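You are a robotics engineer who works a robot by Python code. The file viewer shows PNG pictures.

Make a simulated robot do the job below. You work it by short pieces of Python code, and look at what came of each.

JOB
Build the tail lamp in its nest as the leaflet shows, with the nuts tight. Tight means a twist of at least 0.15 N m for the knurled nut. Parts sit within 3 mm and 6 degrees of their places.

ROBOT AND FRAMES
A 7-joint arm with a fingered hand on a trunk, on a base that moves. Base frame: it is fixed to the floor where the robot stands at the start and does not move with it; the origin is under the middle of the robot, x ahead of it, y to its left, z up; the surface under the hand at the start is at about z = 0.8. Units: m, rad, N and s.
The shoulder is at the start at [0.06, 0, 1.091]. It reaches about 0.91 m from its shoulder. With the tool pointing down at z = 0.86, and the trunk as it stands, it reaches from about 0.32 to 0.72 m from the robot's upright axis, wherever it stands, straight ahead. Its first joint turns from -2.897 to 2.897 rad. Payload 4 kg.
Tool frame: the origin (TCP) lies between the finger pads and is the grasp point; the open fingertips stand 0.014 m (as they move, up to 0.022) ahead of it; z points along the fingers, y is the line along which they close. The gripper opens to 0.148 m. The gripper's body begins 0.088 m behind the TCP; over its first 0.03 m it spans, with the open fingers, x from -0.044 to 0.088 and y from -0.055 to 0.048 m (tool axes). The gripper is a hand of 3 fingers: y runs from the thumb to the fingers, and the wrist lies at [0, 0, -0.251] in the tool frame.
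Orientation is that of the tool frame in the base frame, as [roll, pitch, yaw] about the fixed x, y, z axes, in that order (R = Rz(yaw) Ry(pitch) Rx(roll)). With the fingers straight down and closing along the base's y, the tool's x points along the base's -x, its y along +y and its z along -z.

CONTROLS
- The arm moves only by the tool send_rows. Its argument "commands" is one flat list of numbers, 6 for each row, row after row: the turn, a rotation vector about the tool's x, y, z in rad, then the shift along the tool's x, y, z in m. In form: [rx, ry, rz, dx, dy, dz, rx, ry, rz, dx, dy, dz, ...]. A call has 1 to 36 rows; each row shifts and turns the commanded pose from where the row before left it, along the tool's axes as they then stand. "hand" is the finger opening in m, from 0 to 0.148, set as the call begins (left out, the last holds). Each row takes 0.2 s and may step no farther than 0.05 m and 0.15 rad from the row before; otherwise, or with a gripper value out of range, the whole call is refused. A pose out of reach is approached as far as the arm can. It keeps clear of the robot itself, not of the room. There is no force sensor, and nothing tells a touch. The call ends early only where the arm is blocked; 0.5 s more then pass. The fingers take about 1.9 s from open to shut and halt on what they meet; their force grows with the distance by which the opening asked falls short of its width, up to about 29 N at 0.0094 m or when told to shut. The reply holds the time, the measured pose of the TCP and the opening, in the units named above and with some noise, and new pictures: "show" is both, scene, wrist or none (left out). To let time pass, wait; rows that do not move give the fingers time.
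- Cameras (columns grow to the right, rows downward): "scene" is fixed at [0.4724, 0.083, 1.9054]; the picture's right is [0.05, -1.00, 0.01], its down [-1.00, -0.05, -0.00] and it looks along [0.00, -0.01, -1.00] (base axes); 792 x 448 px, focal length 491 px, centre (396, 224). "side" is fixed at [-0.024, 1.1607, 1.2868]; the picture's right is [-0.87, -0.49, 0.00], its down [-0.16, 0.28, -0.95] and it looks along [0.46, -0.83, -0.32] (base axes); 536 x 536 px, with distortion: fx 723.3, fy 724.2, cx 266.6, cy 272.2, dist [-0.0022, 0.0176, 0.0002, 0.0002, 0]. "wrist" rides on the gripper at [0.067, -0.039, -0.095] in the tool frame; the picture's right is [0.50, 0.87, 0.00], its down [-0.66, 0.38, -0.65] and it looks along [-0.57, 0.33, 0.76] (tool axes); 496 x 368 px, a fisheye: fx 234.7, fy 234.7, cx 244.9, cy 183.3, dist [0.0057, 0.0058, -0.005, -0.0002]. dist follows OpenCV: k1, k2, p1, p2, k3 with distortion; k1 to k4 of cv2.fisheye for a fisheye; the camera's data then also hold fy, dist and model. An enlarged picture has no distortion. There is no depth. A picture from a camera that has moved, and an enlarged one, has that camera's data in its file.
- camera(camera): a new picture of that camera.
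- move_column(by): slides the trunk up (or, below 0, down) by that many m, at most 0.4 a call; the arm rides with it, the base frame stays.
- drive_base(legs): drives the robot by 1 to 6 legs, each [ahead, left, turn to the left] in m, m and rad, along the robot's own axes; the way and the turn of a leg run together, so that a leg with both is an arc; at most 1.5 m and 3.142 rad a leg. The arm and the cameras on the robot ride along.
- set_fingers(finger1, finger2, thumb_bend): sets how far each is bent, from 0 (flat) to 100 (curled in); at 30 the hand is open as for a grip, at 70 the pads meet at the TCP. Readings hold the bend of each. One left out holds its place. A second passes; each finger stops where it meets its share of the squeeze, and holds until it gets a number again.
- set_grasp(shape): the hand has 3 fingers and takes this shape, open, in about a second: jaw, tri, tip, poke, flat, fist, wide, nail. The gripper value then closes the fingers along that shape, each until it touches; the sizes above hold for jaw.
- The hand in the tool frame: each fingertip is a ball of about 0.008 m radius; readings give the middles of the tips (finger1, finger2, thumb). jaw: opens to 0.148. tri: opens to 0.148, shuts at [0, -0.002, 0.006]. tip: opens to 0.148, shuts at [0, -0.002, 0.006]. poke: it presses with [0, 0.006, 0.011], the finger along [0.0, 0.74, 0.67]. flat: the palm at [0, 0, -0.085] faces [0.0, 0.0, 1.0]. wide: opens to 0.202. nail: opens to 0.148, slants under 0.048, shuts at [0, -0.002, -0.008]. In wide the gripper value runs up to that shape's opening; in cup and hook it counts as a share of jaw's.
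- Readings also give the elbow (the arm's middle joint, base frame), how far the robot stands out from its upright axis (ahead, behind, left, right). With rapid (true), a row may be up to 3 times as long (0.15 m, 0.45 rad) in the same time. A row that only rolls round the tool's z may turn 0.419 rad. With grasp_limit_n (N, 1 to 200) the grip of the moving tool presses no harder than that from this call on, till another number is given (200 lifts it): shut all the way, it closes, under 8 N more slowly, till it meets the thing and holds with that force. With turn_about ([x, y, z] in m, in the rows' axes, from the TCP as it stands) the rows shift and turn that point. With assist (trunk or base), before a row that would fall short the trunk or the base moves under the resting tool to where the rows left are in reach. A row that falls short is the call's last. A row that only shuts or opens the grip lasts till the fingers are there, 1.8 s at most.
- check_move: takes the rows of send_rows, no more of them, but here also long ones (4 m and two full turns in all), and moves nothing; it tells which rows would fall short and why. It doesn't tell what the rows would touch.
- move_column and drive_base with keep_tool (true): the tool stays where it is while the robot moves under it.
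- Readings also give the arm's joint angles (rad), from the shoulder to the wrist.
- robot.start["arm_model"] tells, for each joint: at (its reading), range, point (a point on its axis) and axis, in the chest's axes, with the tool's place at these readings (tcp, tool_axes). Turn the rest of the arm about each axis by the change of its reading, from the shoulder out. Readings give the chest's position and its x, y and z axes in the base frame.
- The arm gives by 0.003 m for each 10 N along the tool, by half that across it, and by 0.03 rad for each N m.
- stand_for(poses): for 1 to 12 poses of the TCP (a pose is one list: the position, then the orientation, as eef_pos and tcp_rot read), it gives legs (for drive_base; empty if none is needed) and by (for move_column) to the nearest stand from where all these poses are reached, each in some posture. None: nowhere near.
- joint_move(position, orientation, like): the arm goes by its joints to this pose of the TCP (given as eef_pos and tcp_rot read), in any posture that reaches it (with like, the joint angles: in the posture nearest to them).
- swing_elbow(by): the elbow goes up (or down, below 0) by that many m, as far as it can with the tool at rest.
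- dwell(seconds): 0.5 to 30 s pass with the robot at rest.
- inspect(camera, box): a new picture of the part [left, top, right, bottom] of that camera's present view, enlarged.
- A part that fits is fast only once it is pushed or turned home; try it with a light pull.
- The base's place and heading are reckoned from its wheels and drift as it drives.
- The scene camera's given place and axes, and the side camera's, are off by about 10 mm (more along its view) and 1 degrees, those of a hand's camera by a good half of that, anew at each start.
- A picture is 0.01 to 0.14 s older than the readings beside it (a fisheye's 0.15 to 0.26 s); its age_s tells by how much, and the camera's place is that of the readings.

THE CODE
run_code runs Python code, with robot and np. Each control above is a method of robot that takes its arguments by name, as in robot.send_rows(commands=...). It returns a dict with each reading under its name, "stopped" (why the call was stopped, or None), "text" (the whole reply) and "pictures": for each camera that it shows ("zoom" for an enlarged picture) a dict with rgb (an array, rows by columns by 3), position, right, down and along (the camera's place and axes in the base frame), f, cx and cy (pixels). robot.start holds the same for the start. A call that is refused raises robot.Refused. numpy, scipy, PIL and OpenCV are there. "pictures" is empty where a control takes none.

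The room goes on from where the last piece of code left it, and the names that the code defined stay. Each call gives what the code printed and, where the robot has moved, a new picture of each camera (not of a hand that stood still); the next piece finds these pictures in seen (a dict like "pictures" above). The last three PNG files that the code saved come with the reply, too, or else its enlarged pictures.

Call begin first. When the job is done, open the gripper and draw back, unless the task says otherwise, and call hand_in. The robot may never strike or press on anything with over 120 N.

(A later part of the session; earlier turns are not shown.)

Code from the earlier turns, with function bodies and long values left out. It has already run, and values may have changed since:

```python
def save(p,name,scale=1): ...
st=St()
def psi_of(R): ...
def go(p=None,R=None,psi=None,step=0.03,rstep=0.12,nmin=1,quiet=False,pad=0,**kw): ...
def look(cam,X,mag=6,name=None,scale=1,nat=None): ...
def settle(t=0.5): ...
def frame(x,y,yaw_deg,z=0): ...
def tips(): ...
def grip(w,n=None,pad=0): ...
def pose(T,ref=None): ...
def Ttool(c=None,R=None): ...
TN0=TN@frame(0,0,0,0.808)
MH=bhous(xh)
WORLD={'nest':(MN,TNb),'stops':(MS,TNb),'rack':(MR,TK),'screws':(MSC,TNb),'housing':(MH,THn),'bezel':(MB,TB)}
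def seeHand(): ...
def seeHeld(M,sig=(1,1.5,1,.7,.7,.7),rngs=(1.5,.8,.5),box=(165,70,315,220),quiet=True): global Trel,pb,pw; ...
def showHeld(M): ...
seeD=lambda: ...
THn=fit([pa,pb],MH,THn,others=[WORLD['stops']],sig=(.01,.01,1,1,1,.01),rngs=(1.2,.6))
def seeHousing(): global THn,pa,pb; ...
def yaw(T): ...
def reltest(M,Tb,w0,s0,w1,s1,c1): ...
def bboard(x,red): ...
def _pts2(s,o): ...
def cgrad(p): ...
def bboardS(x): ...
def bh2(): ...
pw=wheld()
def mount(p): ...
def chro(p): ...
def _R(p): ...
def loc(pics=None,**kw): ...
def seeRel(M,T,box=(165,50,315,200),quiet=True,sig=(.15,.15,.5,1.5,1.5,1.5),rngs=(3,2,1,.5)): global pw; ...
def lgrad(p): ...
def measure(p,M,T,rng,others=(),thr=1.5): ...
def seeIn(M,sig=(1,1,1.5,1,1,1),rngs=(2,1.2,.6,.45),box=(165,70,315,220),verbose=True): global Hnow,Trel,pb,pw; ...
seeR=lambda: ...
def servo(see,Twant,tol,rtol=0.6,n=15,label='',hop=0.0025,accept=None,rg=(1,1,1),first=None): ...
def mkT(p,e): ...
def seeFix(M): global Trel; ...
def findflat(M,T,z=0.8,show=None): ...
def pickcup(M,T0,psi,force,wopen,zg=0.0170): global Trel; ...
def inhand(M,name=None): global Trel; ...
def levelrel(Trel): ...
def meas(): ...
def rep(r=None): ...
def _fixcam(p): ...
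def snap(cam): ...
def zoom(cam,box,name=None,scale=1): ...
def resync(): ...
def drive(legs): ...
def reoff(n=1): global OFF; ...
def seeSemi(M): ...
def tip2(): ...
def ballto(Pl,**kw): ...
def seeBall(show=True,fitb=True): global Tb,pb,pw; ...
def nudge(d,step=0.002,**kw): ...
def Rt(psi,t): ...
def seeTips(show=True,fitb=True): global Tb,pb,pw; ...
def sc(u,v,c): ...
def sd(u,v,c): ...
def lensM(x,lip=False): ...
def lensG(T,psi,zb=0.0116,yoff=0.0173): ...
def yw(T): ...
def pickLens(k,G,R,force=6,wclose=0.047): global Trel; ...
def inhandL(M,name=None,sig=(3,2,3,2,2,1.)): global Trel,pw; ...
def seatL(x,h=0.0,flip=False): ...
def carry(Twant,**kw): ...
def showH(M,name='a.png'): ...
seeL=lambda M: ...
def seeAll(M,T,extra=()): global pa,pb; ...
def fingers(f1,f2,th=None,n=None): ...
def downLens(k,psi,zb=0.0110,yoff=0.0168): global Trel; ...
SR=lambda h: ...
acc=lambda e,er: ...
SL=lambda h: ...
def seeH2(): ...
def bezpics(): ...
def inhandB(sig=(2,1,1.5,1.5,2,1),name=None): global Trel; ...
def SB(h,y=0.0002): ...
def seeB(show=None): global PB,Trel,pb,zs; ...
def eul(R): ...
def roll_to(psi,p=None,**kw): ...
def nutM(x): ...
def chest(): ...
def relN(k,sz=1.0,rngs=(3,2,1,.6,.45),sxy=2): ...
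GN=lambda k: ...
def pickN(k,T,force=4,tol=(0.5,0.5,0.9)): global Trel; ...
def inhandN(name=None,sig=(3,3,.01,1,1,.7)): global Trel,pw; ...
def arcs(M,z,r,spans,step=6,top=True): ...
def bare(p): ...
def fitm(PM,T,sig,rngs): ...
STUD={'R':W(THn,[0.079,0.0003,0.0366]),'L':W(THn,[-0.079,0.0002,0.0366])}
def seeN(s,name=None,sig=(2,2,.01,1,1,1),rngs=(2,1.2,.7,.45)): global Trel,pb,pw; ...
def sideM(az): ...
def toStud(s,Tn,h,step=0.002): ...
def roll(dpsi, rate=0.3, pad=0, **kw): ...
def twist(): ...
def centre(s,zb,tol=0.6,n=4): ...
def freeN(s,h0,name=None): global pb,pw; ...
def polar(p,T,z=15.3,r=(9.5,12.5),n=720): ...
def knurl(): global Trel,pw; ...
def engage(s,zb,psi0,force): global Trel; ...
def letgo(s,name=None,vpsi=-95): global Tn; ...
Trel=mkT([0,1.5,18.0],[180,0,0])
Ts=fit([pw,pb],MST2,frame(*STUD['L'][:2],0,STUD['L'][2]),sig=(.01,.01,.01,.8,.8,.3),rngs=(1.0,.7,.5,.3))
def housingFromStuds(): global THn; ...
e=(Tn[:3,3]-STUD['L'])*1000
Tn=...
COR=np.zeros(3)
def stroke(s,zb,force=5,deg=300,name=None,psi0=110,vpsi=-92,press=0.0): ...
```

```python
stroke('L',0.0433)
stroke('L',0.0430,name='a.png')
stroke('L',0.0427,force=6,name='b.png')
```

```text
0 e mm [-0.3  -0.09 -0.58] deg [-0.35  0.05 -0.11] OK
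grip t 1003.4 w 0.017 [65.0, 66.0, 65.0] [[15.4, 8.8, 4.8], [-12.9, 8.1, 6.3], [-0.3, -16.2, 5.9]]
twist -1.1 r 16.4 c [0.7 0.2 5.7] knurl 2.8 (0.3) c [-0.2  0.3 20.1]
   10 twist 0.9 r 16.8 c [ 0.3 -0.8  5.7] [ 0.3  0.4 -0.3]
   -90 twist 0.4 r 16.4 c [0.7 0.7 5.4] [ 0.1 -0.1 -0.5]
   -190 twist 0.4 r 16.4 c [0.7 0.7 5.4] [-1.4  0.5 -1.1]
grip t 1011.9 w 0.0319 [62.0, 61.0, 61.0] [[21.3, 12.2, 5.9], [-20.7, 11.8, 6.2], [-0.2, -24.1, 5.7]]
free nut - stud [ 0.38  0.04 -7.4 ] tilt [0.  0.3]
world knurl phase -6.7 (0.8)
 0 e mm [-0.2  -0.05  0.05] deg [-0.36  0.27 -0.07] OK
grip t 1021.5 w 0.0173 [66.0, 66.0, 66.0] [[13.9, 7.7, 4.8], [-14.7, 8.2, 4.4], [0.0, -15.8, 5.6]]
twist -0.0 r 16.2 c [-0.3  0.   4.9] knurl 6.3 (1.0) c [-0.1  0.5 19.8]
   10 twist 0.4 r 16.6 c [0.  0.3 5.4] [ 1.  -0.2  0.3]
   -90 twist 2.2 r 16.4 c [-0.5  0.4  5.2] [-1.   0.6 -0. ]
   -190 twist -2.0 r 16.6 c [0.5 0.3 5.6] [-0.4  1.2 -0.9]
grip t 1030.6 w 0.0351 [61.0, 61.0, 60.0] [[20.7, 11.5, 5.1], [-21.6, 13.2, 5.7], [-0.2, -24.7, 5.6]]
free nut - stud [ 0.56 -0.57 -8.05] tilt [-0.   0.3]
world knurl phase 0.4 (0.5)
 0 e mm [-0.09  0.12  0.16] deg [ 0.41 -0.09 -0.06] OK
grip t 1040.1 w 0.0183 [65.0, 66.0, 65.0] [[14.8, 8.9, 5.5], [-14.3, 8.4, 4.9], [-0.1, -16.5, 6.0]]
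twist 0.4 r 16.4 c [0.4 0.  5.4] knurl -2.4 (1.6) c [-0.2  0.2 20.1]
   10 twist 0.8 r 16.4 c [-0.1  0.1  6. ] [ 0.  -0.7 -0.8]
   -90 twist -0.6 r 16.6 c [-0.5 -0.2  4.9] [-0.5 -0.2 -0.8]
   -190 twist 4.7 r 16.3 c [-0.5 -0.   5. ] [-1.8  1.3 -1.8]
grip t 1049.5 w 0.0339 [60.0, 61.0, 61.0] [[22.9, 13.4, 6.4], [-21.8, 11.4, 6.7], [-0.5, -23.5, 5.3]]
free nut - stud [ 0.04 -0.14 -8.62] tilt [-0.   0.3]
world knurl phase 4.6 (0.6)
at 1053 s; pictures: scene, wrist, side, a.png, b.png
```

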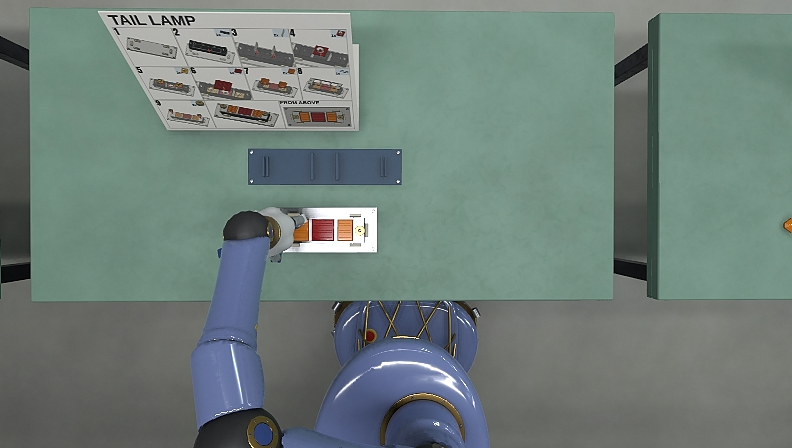

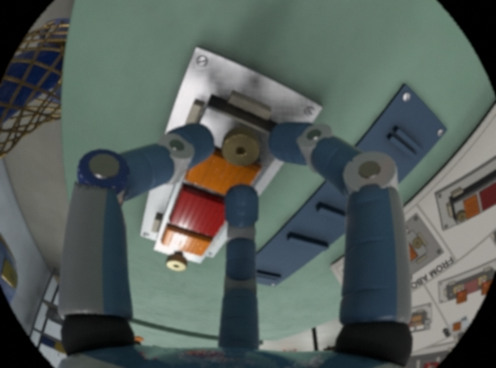

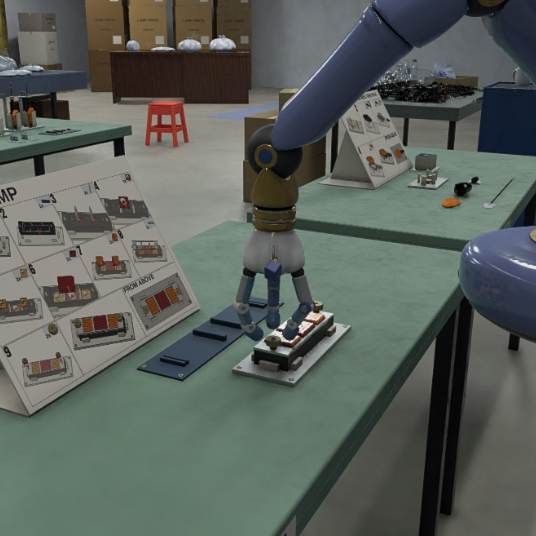

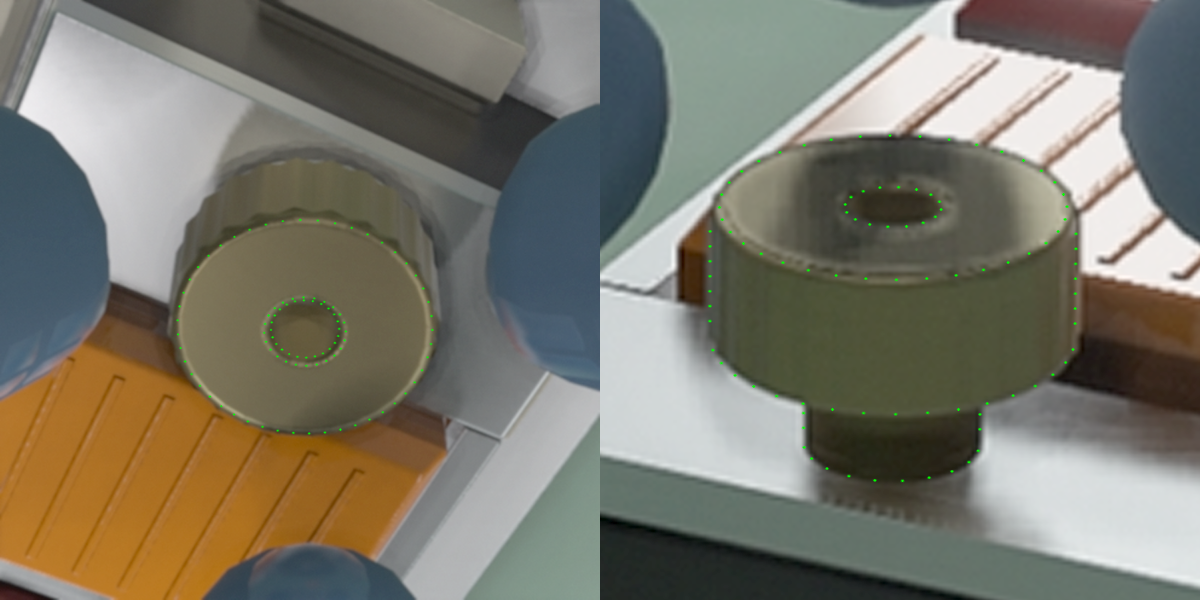

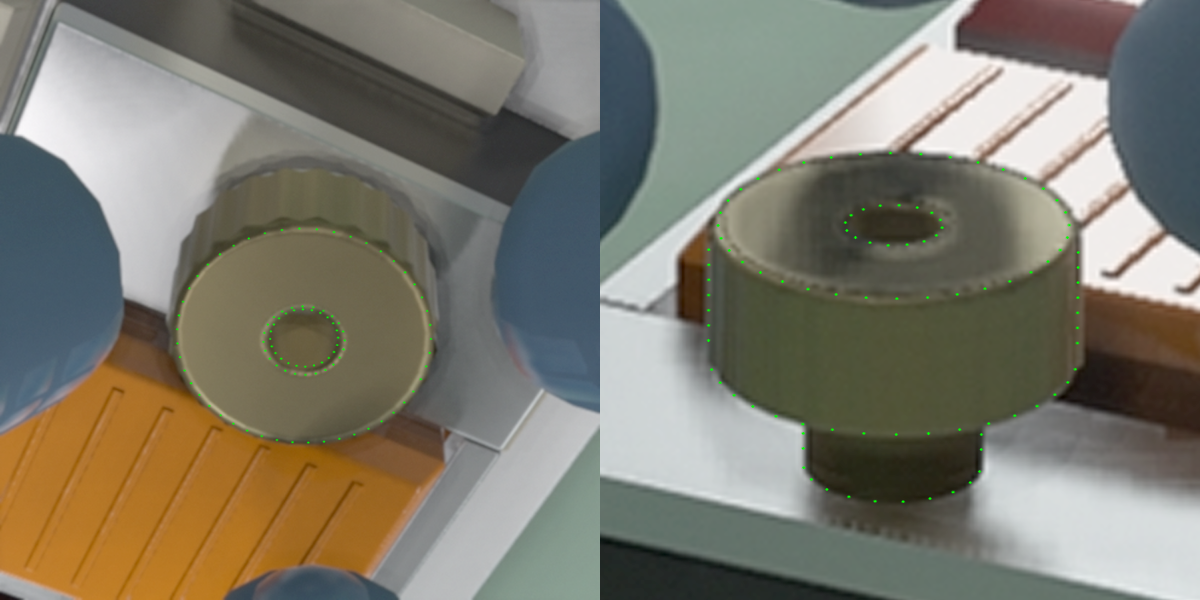

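```python
housingFromStuds
def tight(s,force,psi0,n,dstep=6,zb=0.0422,name='a.png',do_engage=True):
    if do_engage: engage(s,zb,psi0,force)
    strips=[]
    for i in range(n+1):
        if i: roll(-dstep,rate=0.06); settle(0.5)
        k=knurl(); Tq=Ttool(*pw['tcp'])@Trel; print('  ',round(st.psi),'meas %.2f'%psi_of(meas()[1]),twist(),k,st.r['gripper_width'])
        im=polar(pw,Tq,r=(9.8,12.8)); im=np.hstack([im[:,0:130],im[:,230:390],im[:,450:610]]); strips.append((255*(im/255.)**0.6).astype(np.uint8))
    save(np.vstack(strips),name,3 if n<=12 else 2)
tight('L',15,-32,10)
```

```text
 0 e mm [1.09 0.81 0.27] deg [0.31 0.01 0.17] 
 1 e mm [ 0.25 -0.16  0.03] deg [ 0.28 -0.03  0.17] OK
grip t 1058.4 w 0.017 [66.0, 66.0, 65.0] [[14.1, 6.7, 6.3], [-14.0, 7.8, 5.2], [0.2, -15.1, 4.8]]
twist 0.5 r 15.3 c [-0.4 -0.   5.3] knurl -7.2 (1.2) c [-1.7  0.3 20.2]
   -32 meas -32.23 twist 0.5 r 15.3 c [-0.4 -0.   5.3] knurl 7.4 (1.2) c [-1.7  0.3 20.1] 0.017
   -38 meas -37.62 twist -1.1 r 15.3 c [0.3 0.  5.2] knurl -0.7 (4.0) c [-1.5  0.7 20.2] 0.0167
   -44 meas -43.81 twist -1.1 r 15.7 c [-0.   0.2  5.3] knurl -1.3 (1.4) c [-1.7  0.4 20.2] 0.0168
   -50 meas -50.11 twist 0.5 r 15.3 c [-0.  -0.3  5.2] knurl -2.8 (2.3) c [-1.6  0.4 20.2] 0.0168
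   -56 meas -55.67 twist 1.9 r 15.3 c [-0.2 -0.   5.1] knurl -1.8 (1.7) c [-1.8  0.2 20.1] 0.0168
   -62 meas -61.97 twist 1.3 r 15.8 c [-0.5  0.4  5. ] knurl -2.0 (1.7) c [-1.8  0.2 20. ] 0.0167
   -68 meas -67.87 twist 1.3 r 15.8 c [-0.5  0.4  5. ] knurl -0.8 (2.0) c [-1.6  0.2 19.9] 0.0167
   -74 meas -73.89 twist 7.6 r 15.1 c [-0.7  1.4  4.9] knurl 2.3 (1.2) c [-0.5  0.2 19.8] 0.0167
   -80 meas -79.62 twist 2.5 r 14.7 c [0.3 0.  5.5] knurl -4.4 (1.4) c [-0.3 -0.5 19.8] 0.0172
   -86 meas -85.86 twist -4.0 r 15.4 c [ 0.9 -0.4  5.3] knurl -0.6 (1.6) c [ 0.3 -1.2 19.7] 0.0173
   -92 meas -91.88 twist -0.6 r 15.4 c [ 0.4 -1.2  5.3] knurl -1.1 (1.9) c [ 0.7 -1.7 19.5] 0.0179
at 1072 s; pictures: scene, wrist, side, a.png
```

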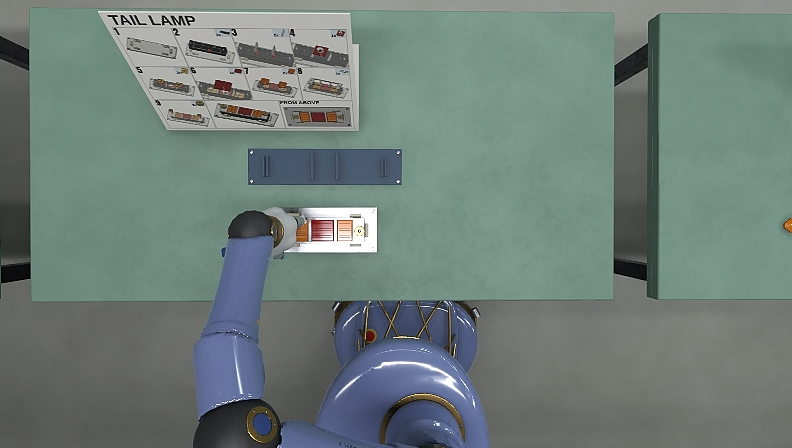

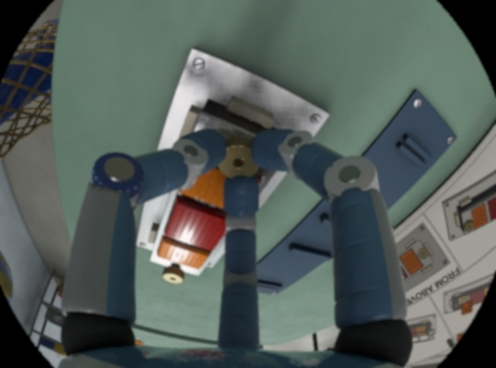

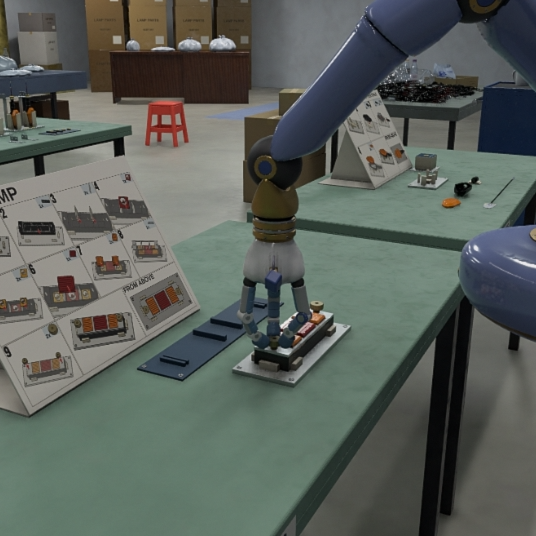

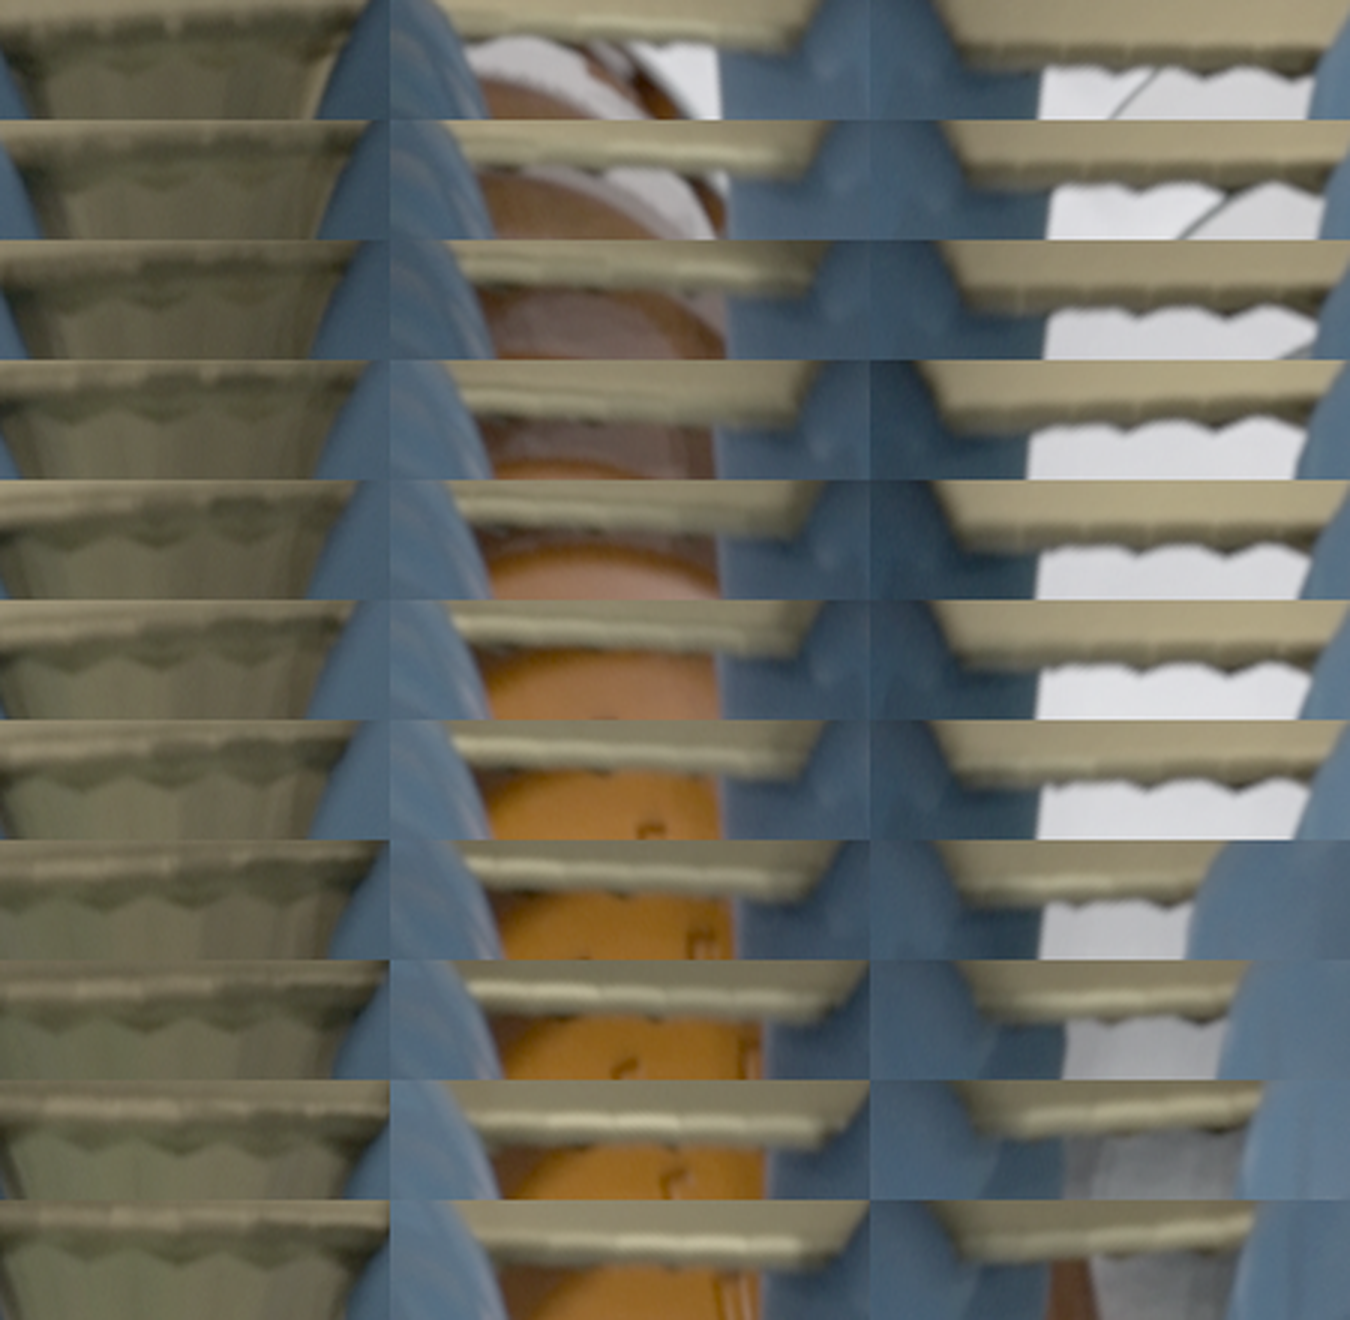

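```python
a=look('side',np.array([0.4459,0.2207,0.83]),4); 
b=look('scene',np.array([0.4459,0.2207,0.83]),5)
save(a['rgb'],'s1.png'); save(b['rgb'],'s2.png')
w=robot.camera(camera='wrist')['pictures']['wrist']; save(w['rgb'],'s3.png',2)
```

```text
at 1072 s; pictures: s1.png, s2.png, s3.png
```

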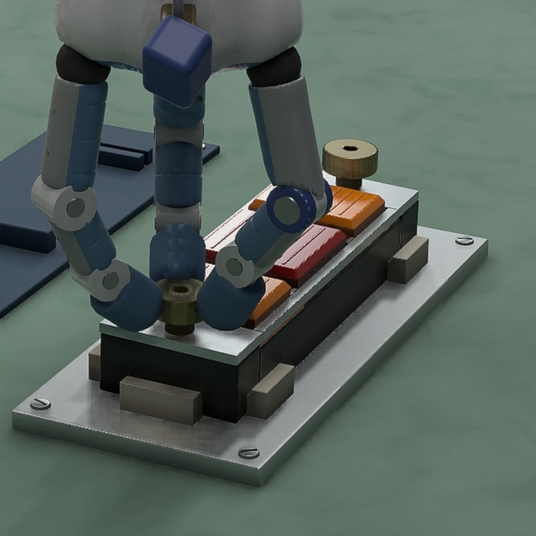

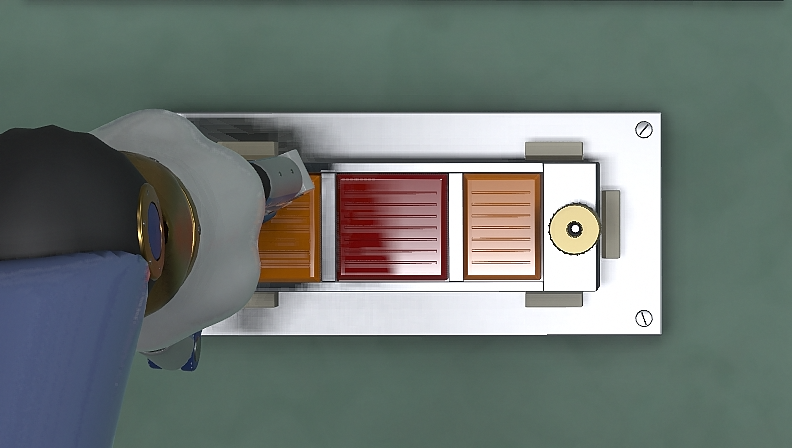

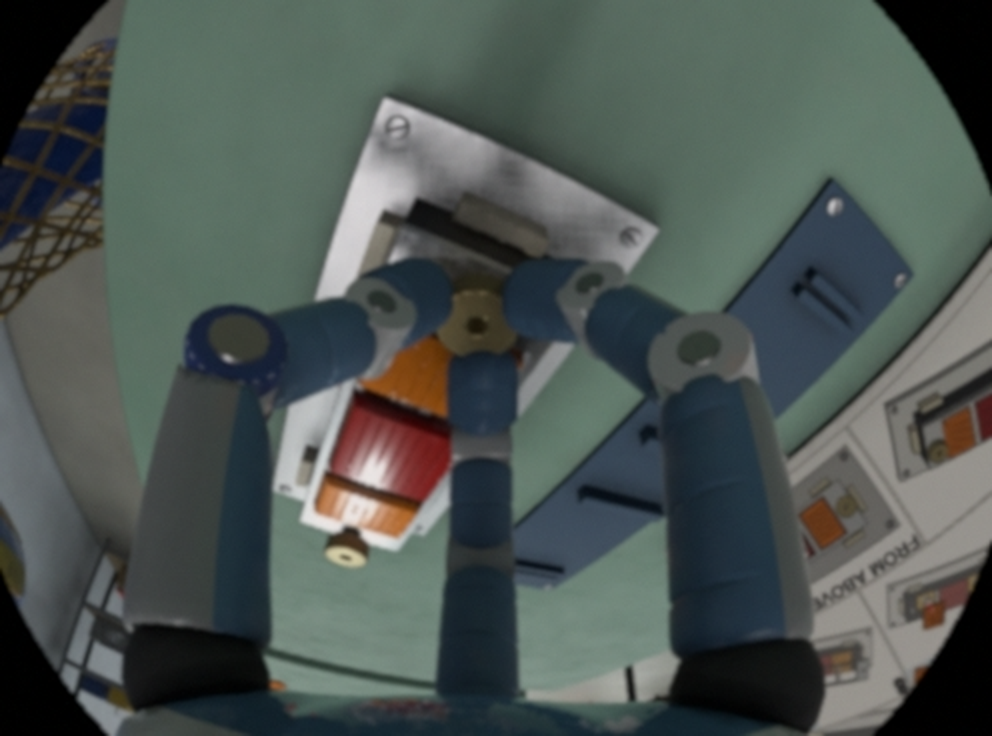

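```python
def rd(n=4):
    L=[]
    for i in range(n):
        r=robot.dwell(seconds=0.5); L.append(r['eef_pos']+r['tcp_rot']+r['joint angles'])
    L=np.array(L); L[:,3]=L[:,3]%(2*np.pi); return L
L0=rd(); print(L0.mean(0).round(4)); print(L0.std(0).round(4))
Ta=seeHand(); print(Ta[:3,3], psi_of(Ta[:3,:3]))
grip(0.033,10); settle(0.5)
L1=rd(); print(L1.mean(0).round(4)); print((L1.mean(0)-L0.mean(0)).round(4))
Tb=seeHand(); print(Tb[:3,3], psi_of(Tb[:3,:3]))
```

```text
[ 0.4425  0.2998  0.8563  3.141  -0.001   1.538  -1.118   0.8955 -0.585   1.758   0.722   0.714   0.164 ]
[0.     0.     0.     0.     0.     0.     0.001  0.0009 0.     0.     0.001  0.     0.    ]
[0.4427 0.2993 0.8558] -91.64369817246327
grip t 1075.2 w 0.0355 [61.0, 60.0, 61.0] [[22.5, 14.0, 5.3], [-23.4, 13.1, 4.6], [-0.1, -23.8, 6.2]]
[ 0.4422  0.2985  0.8563  3.141   0.0008  1.5375 -1.122   0.8955 -0.588   1.758   0.7205  0.7163  0.169 ]
[-0.0002 -0.0013  0.      0.      0.0018 -0.0005 -0.004  -0.     -0.003   0.     -0.0015  0.0023  0.005 ]
[0.4419 0.2992 0.8568] -91.79848666891635
at 1078 s; pictures: scene, wrist, side, 3226_zoom.png, 3227_zoom.png, 3228_zoom.png
```

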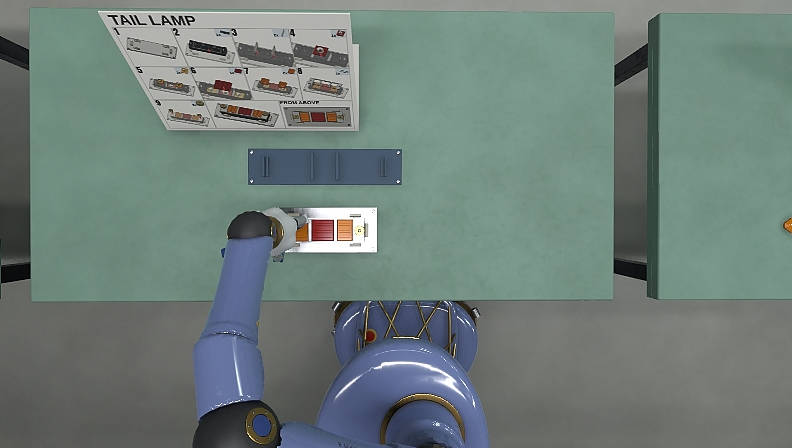

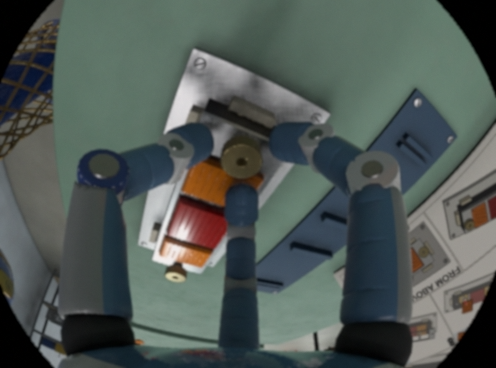

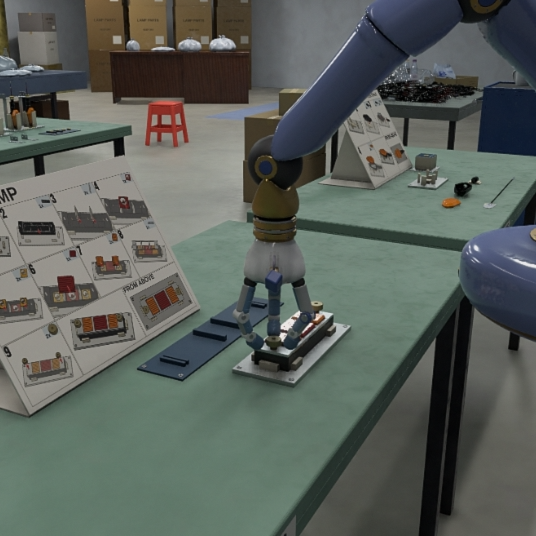

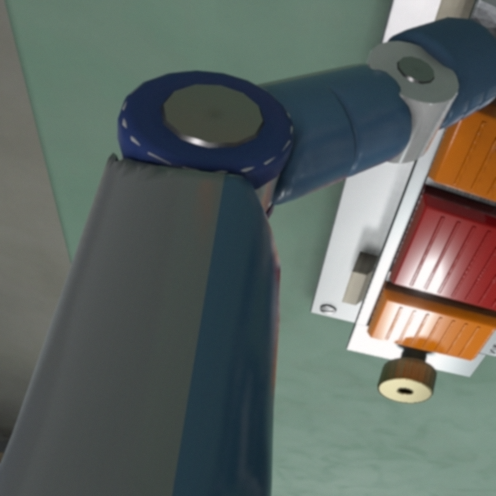

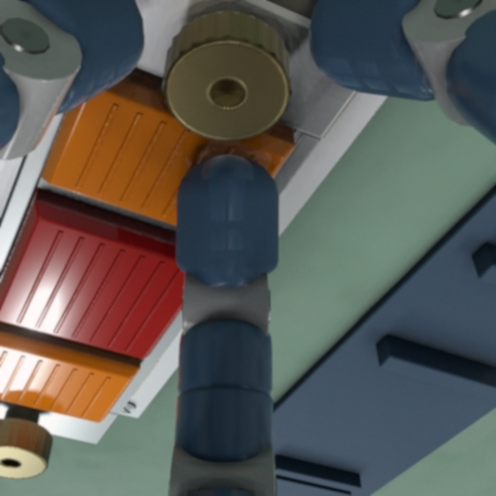

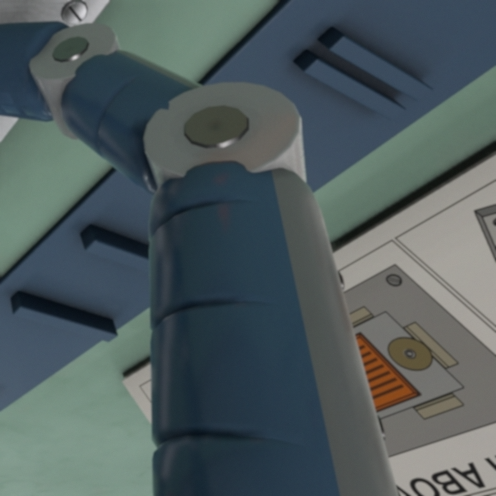

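```python
letgo('L','a.png',vpsi=-92)
print(STUD, COR)
a=look('side',np.array([0.4459,0.2207,0.83]),4); save(a['rgb'],'s1.png',2)
```

```text
grip t 1078.2 w 0.0343 [61.0, 61.0, 61.0] [[22.5, 14.0, 5.3], [-20.6, 13.2, 5.1], [0.3, -25.7, 5.7]]
free nut - stud [-0.9   0.68 -8.69] tilt [-0.1  0.3]
world knurl phase -2.3 (0.9)
{'R': array([0.4503, 0.1414, 0.8445]), 'L': array([0.4418, 0.3   , 0.8446])} [-0.0004 -0.      0.0007]
at 1080 s; pictures: scene, wrist, side, a.png, s1.png
```

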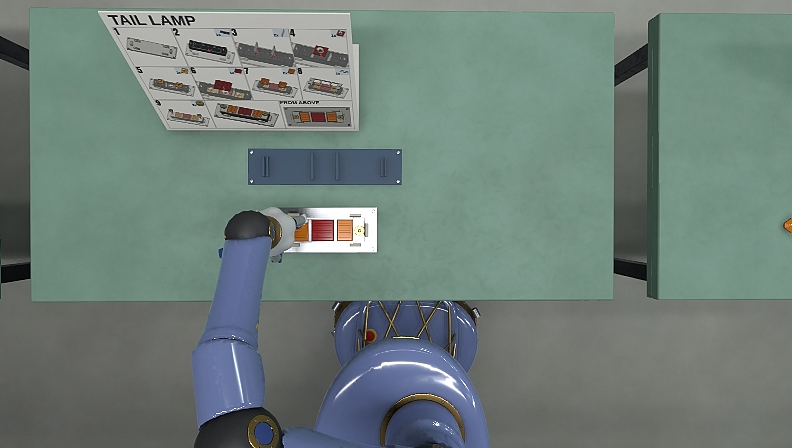

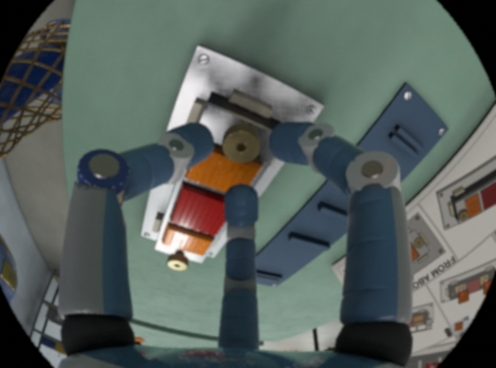

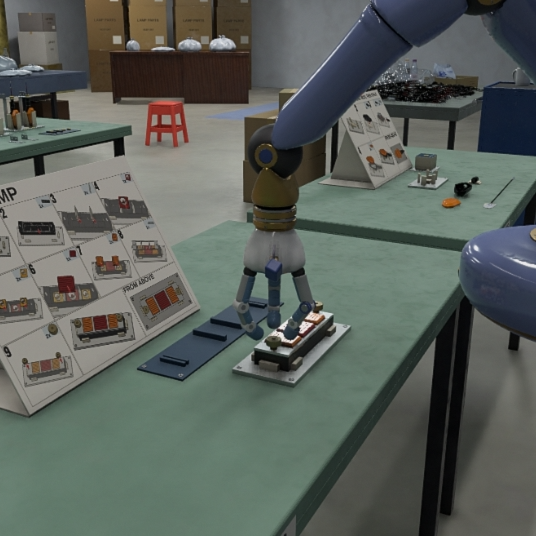

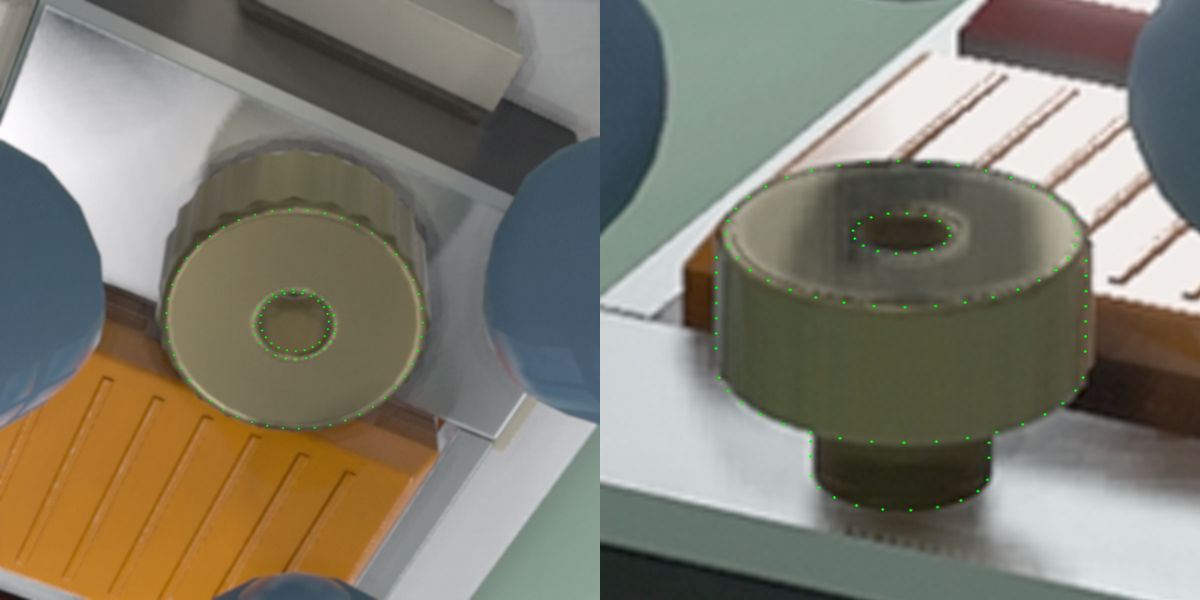

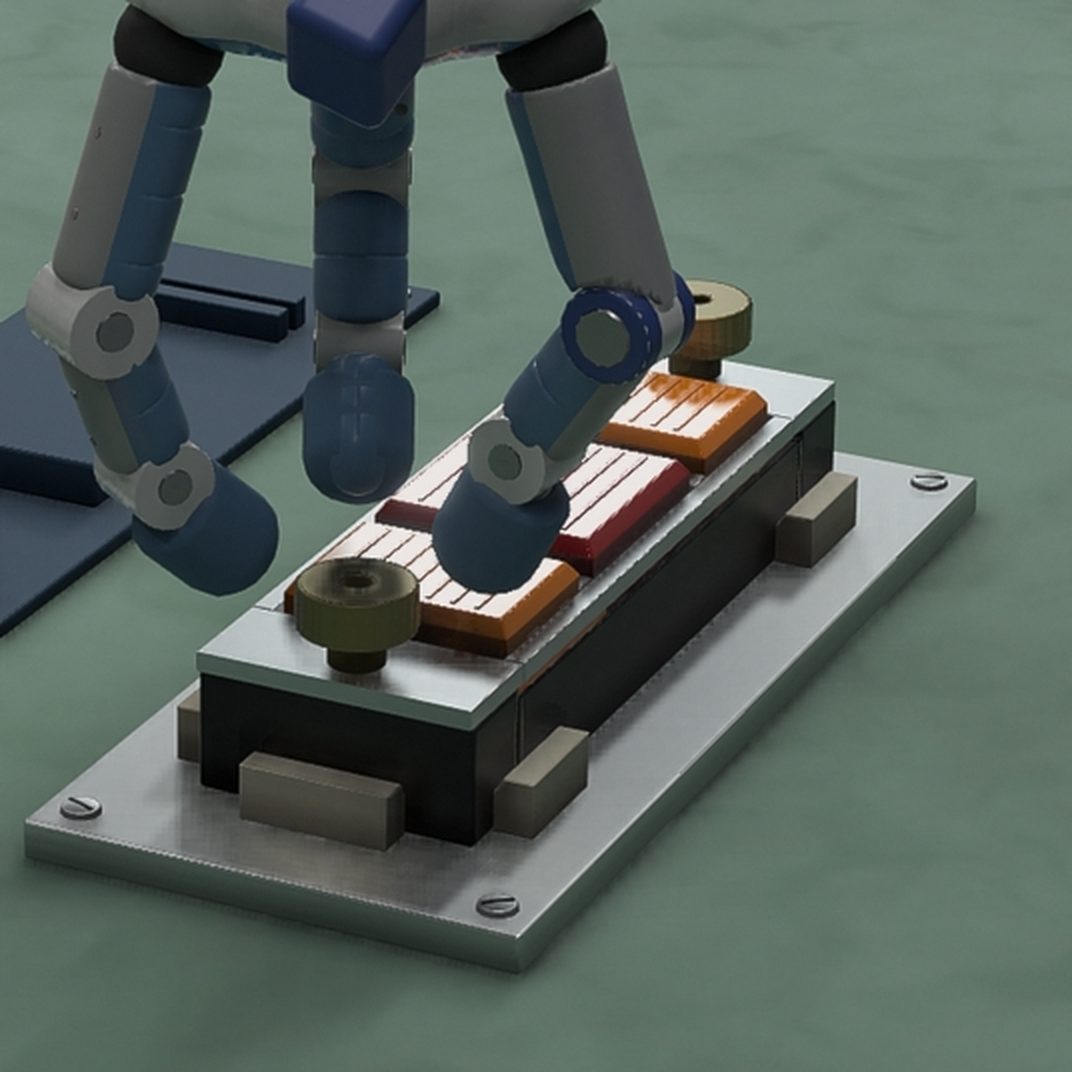

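```python
engage('L',0.0415,-46,24)
def yawrd(): 
    r=st.r; return psi_of(meas()[1])
def steps(n,dstep=3,name='a.png'):
    strips=[]
    for i in range(n+1):
        if i: roll(-dstep,rate=0.03); settle(0.5)
        k=knurl(); Tq=Ttool(*pw['tcp'])@Trel; print('  ',round(st.psi,1),'lag %.2f'%(psi_of(meas()[1])-st.psi),twist(),k,st.r['gripper_width'],st.r['eef_pos'],tips())
        im=polar(pw,Tq,r=(9.8,12.8)); im=np.hstack([im[:,0:130],im[:,230:390],im[:,450:610]]); strips.append((255*(im/255.)**0.6).astype(np.uint8))
    save(np.vstack(strips),name,3 if n<=12 else 2)
steps(6)
a=look('side',STUD['L'],8); save(a['rgb'],'s1.png',2)
```

```text
0 e mm [ 0.52 -0.82 -0.57] deg [0.27 0.03 0.12] 
 1 e mm [ 0.41 -0.39 -1.08] deg [0.27 0.1  0.13] 
 2 e mm [ 0.34  0.05 -0.49] deg [0.37 0.1  0.15] OK
grip t 1087.0 w 0.018 [66.0, 67.0, 65.0] [[13.7, 8.4, 5.1], [-13.8, 6.9, 5.1], [-0.3, -14.5, 4.6]]
twist 1.7 r 14.9 c [-0.  -0.5  4.8] knurl 0.6 (0.2) c [-0.7  1.  20. ]
   -46.0 lag -0.33 twist 1.7 r 14.9 c [-0.  -0.5  4.8] knurl 2.5 (0.3) c [-0.7  1.  20. ] 0.0179 [0.4441, 0.3003, 0.8535] [[13.8, 7.5, 5.0], [-13.6, 5.5, 4.7], [-0.3, -14.5, 4.6]]
   -49.0 lag -0.19 twist 3.0 r 15.1 c [-0.1 -0.1  4.8] knurl 4.6 (0.8) c [-0.3  0.9 19.9] 0.0179 [0.4443, 0.3001, 0.8535] [[13.6, 8.6, 5.2], [-13.6, 5.5, 4.7], [-0.3, -14.5, 4.6]]
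   -52.0 lag 0.23 twist -2.2 r 15.1 c [ 0.9 -0.3  5.1] knurl 5.8 (1.0) c [-0.1  0.9 19.9] 0.0179 [0.442, 0.2992, 0.8538] [[15.2, 6.9, 5.5], [-12.2, 6.8, 5.1], [-0.3, -14.5, 4.6]]
   -55.0 lag -0.21 twist -2.7 r 15.0 c [ 0.9 -0.4  4.7] knurl 3.5 (0.2) c [-0.   0.4 19.7] 0.0179 [0.4422, 0.2991, 0.8538] [[15.3, 6.5, 4.4], [-12.2, 6.8, 5.1], [-0.3, -14.5, 4.6]]
   -58.0 lag 0.33 twist -3.1 r 15.0 c [ 1.  -0.5  4.8] knurl -6.9 (1.4) c [ 0.3  0.8 19.7] 0.0179 [0.442, 0.299, 0.8538] [[15.5, 6.2, 4.6], [-12.2, 6.8, 5.1], [-0.3, -14.5, 4.6]]
   -61.0 lag 0.17 twist -3.1 r 15.0 c [ 1.  -0.5  4.8] knurl -6.8 (1.8) c [ 0.2  0.9 19.6] 0.0178 [0.4418, 0.299, 0.8538] [[15.5, 6.2, 4.6], [-12.2, 6.8, 5.1], [-0.3, -14.5, 4.6]]
   -64.0 lag 0.31 twist 2.0 r 14.3 c [ 0.6 -0.4  4.7] knurl -7.4 (1.6) c [-0.2  1.1 19.5] 0.0179 [0.4422, 0.2981, 0.8538] [[13.8, 7.5, 4.2], [-12.3, 5.1, 4.8], [0.2, -13.9, 5.1]]
at 1095 s; pictures: scene, wrist, side, a.png, s1.png
```

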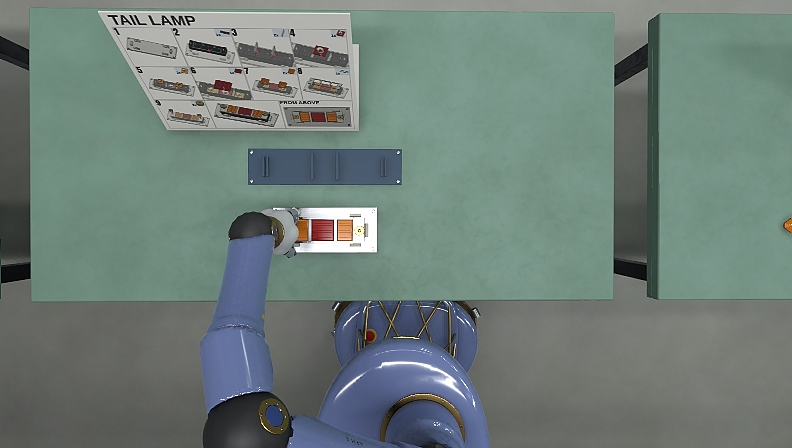

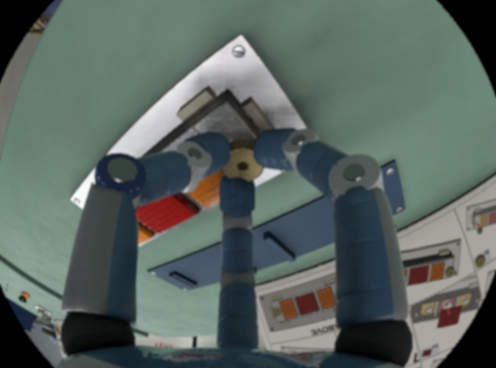

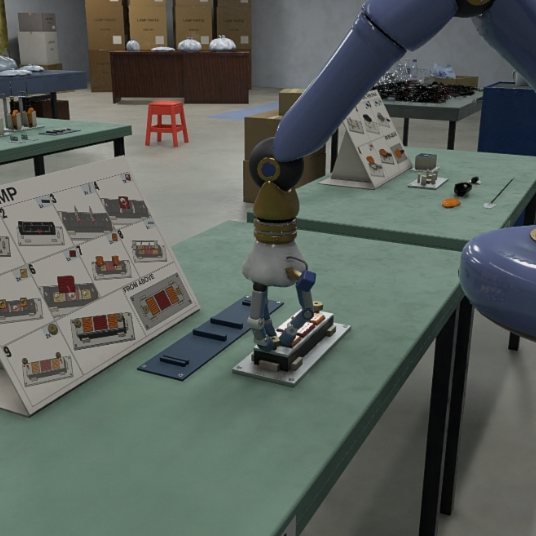

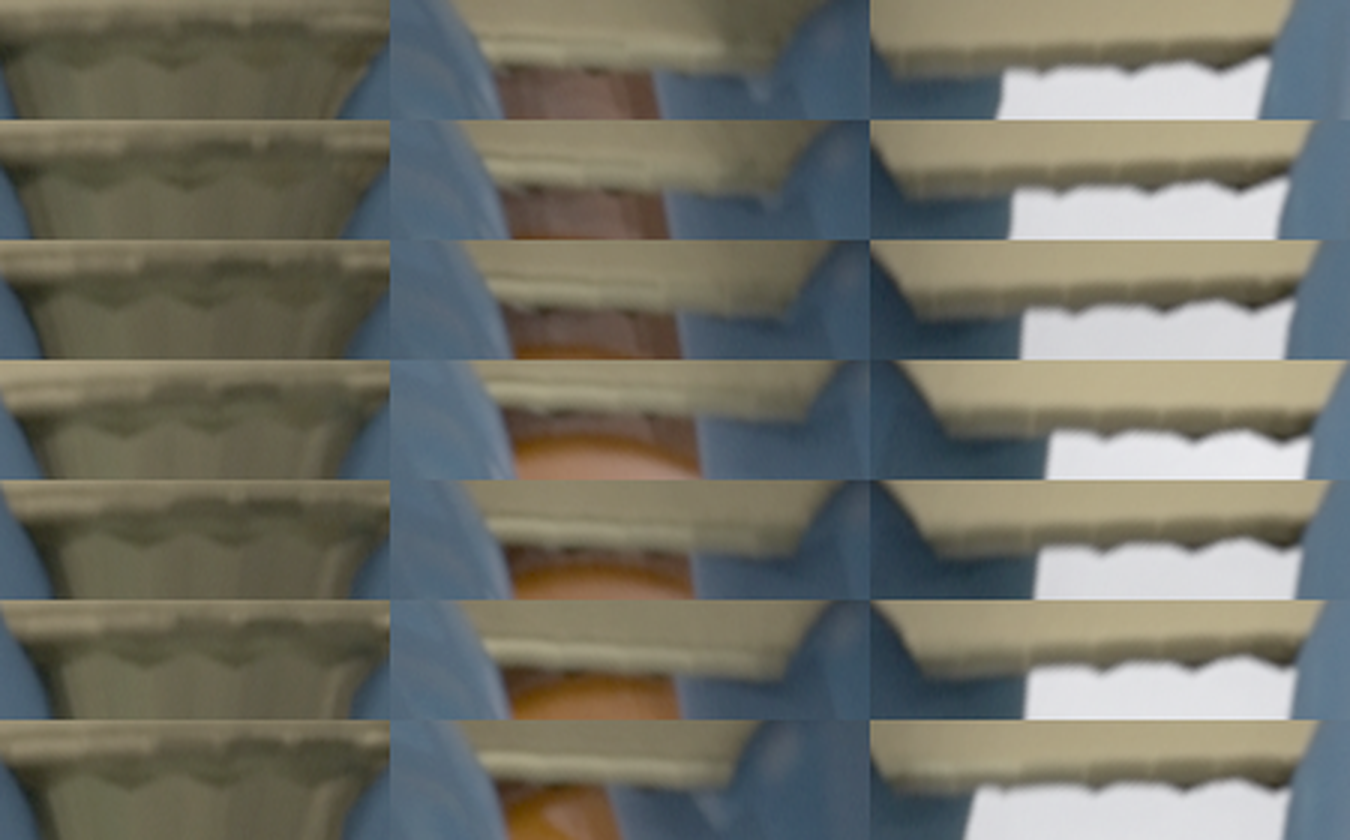

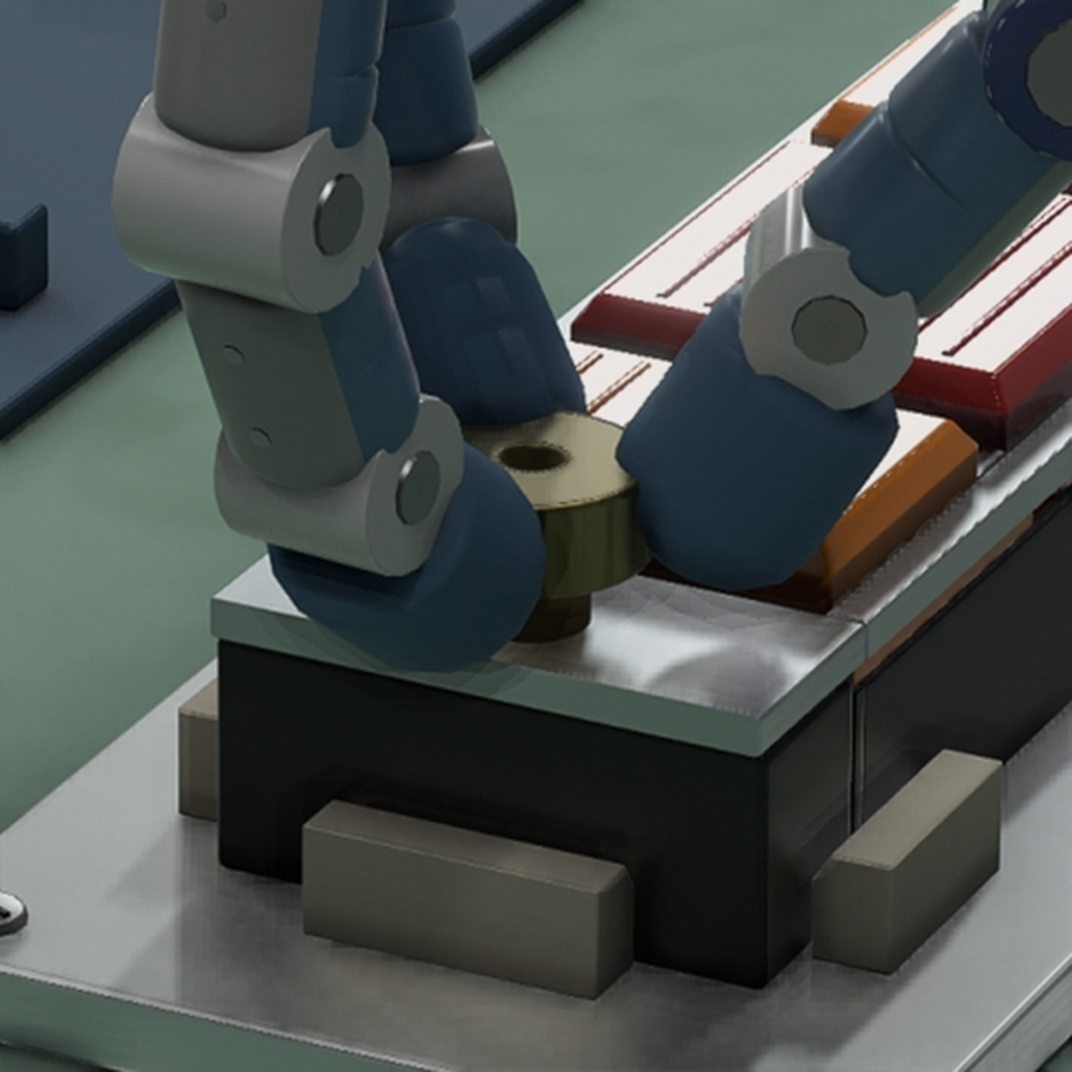

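```python
steps(4)
a=look('side',STUD['L'],8); save(a['rgb'],'s1.png',2)
```

```text
-64.0 lag 0.31 twist 2.0 r 14.3 c [ 0.6 -0.4  4.7] knurl -5.4 (0.5) c [-0.2  0.9 19.3] 0.0179 [0.4422, 0.2981, 0.8538] [[13.8, 7.5, 4.2], [-12.3, 5.1, 4.8], [0.2, -13.9, 5.1]]
   -67.0 lag 0.27 twist 0.5 r 14.6 c [0.5 0.  4.8] knurl -2.8 (0.9) c [-0.3  1.2 19.1] 0.0182 [0.4421, 0.2981, 0.8537] [[13.8, 7.5, 4.2], [-12.5, 6.5, 5.1], [0.2, -13.9, 5.1]]
   -70.0 lag 0.35 twist -0.3 r 15.0 c [ 1.1 -0.2  5.1] knurl -4.6 (3.5) c [ 0.5  1.6 19.2] 0.0183 [0.442, 0.2978, 0.8537] [[15.6, 7.3, 5.1], [-12.5, 6.0, 5.2], [0.2, -13.9, 5.1]]
   -73.0 lag 0.20 twist -2.7 r 15.0 c [1.4 0.3 5.2] knurl -1.2 (1.7) c [ 0.6  1.4 19. ] 0.0179 [0.4428, 0.2991, 0.853] [[15.6, 7.3, 5.1], [-11.5, 7.6, 5.5], [0.2, -13.9, 5.1]]
   -76.0 lag 0.68 twist -2.7 r 15.0 c [1.4 0.3 5.2] knurl -0.8 (2.4) c [ 0.8  1.4 18.9] 0.0179 [0.4427, 0.299, 0.8531] [[15.6, 7.3, 5.1], [-11.5, 7.6, 5.5], [0.2, -13.9, 5.1]]
at 1100 s; pictures: scene, wrist, side, a.png, s1.png
```

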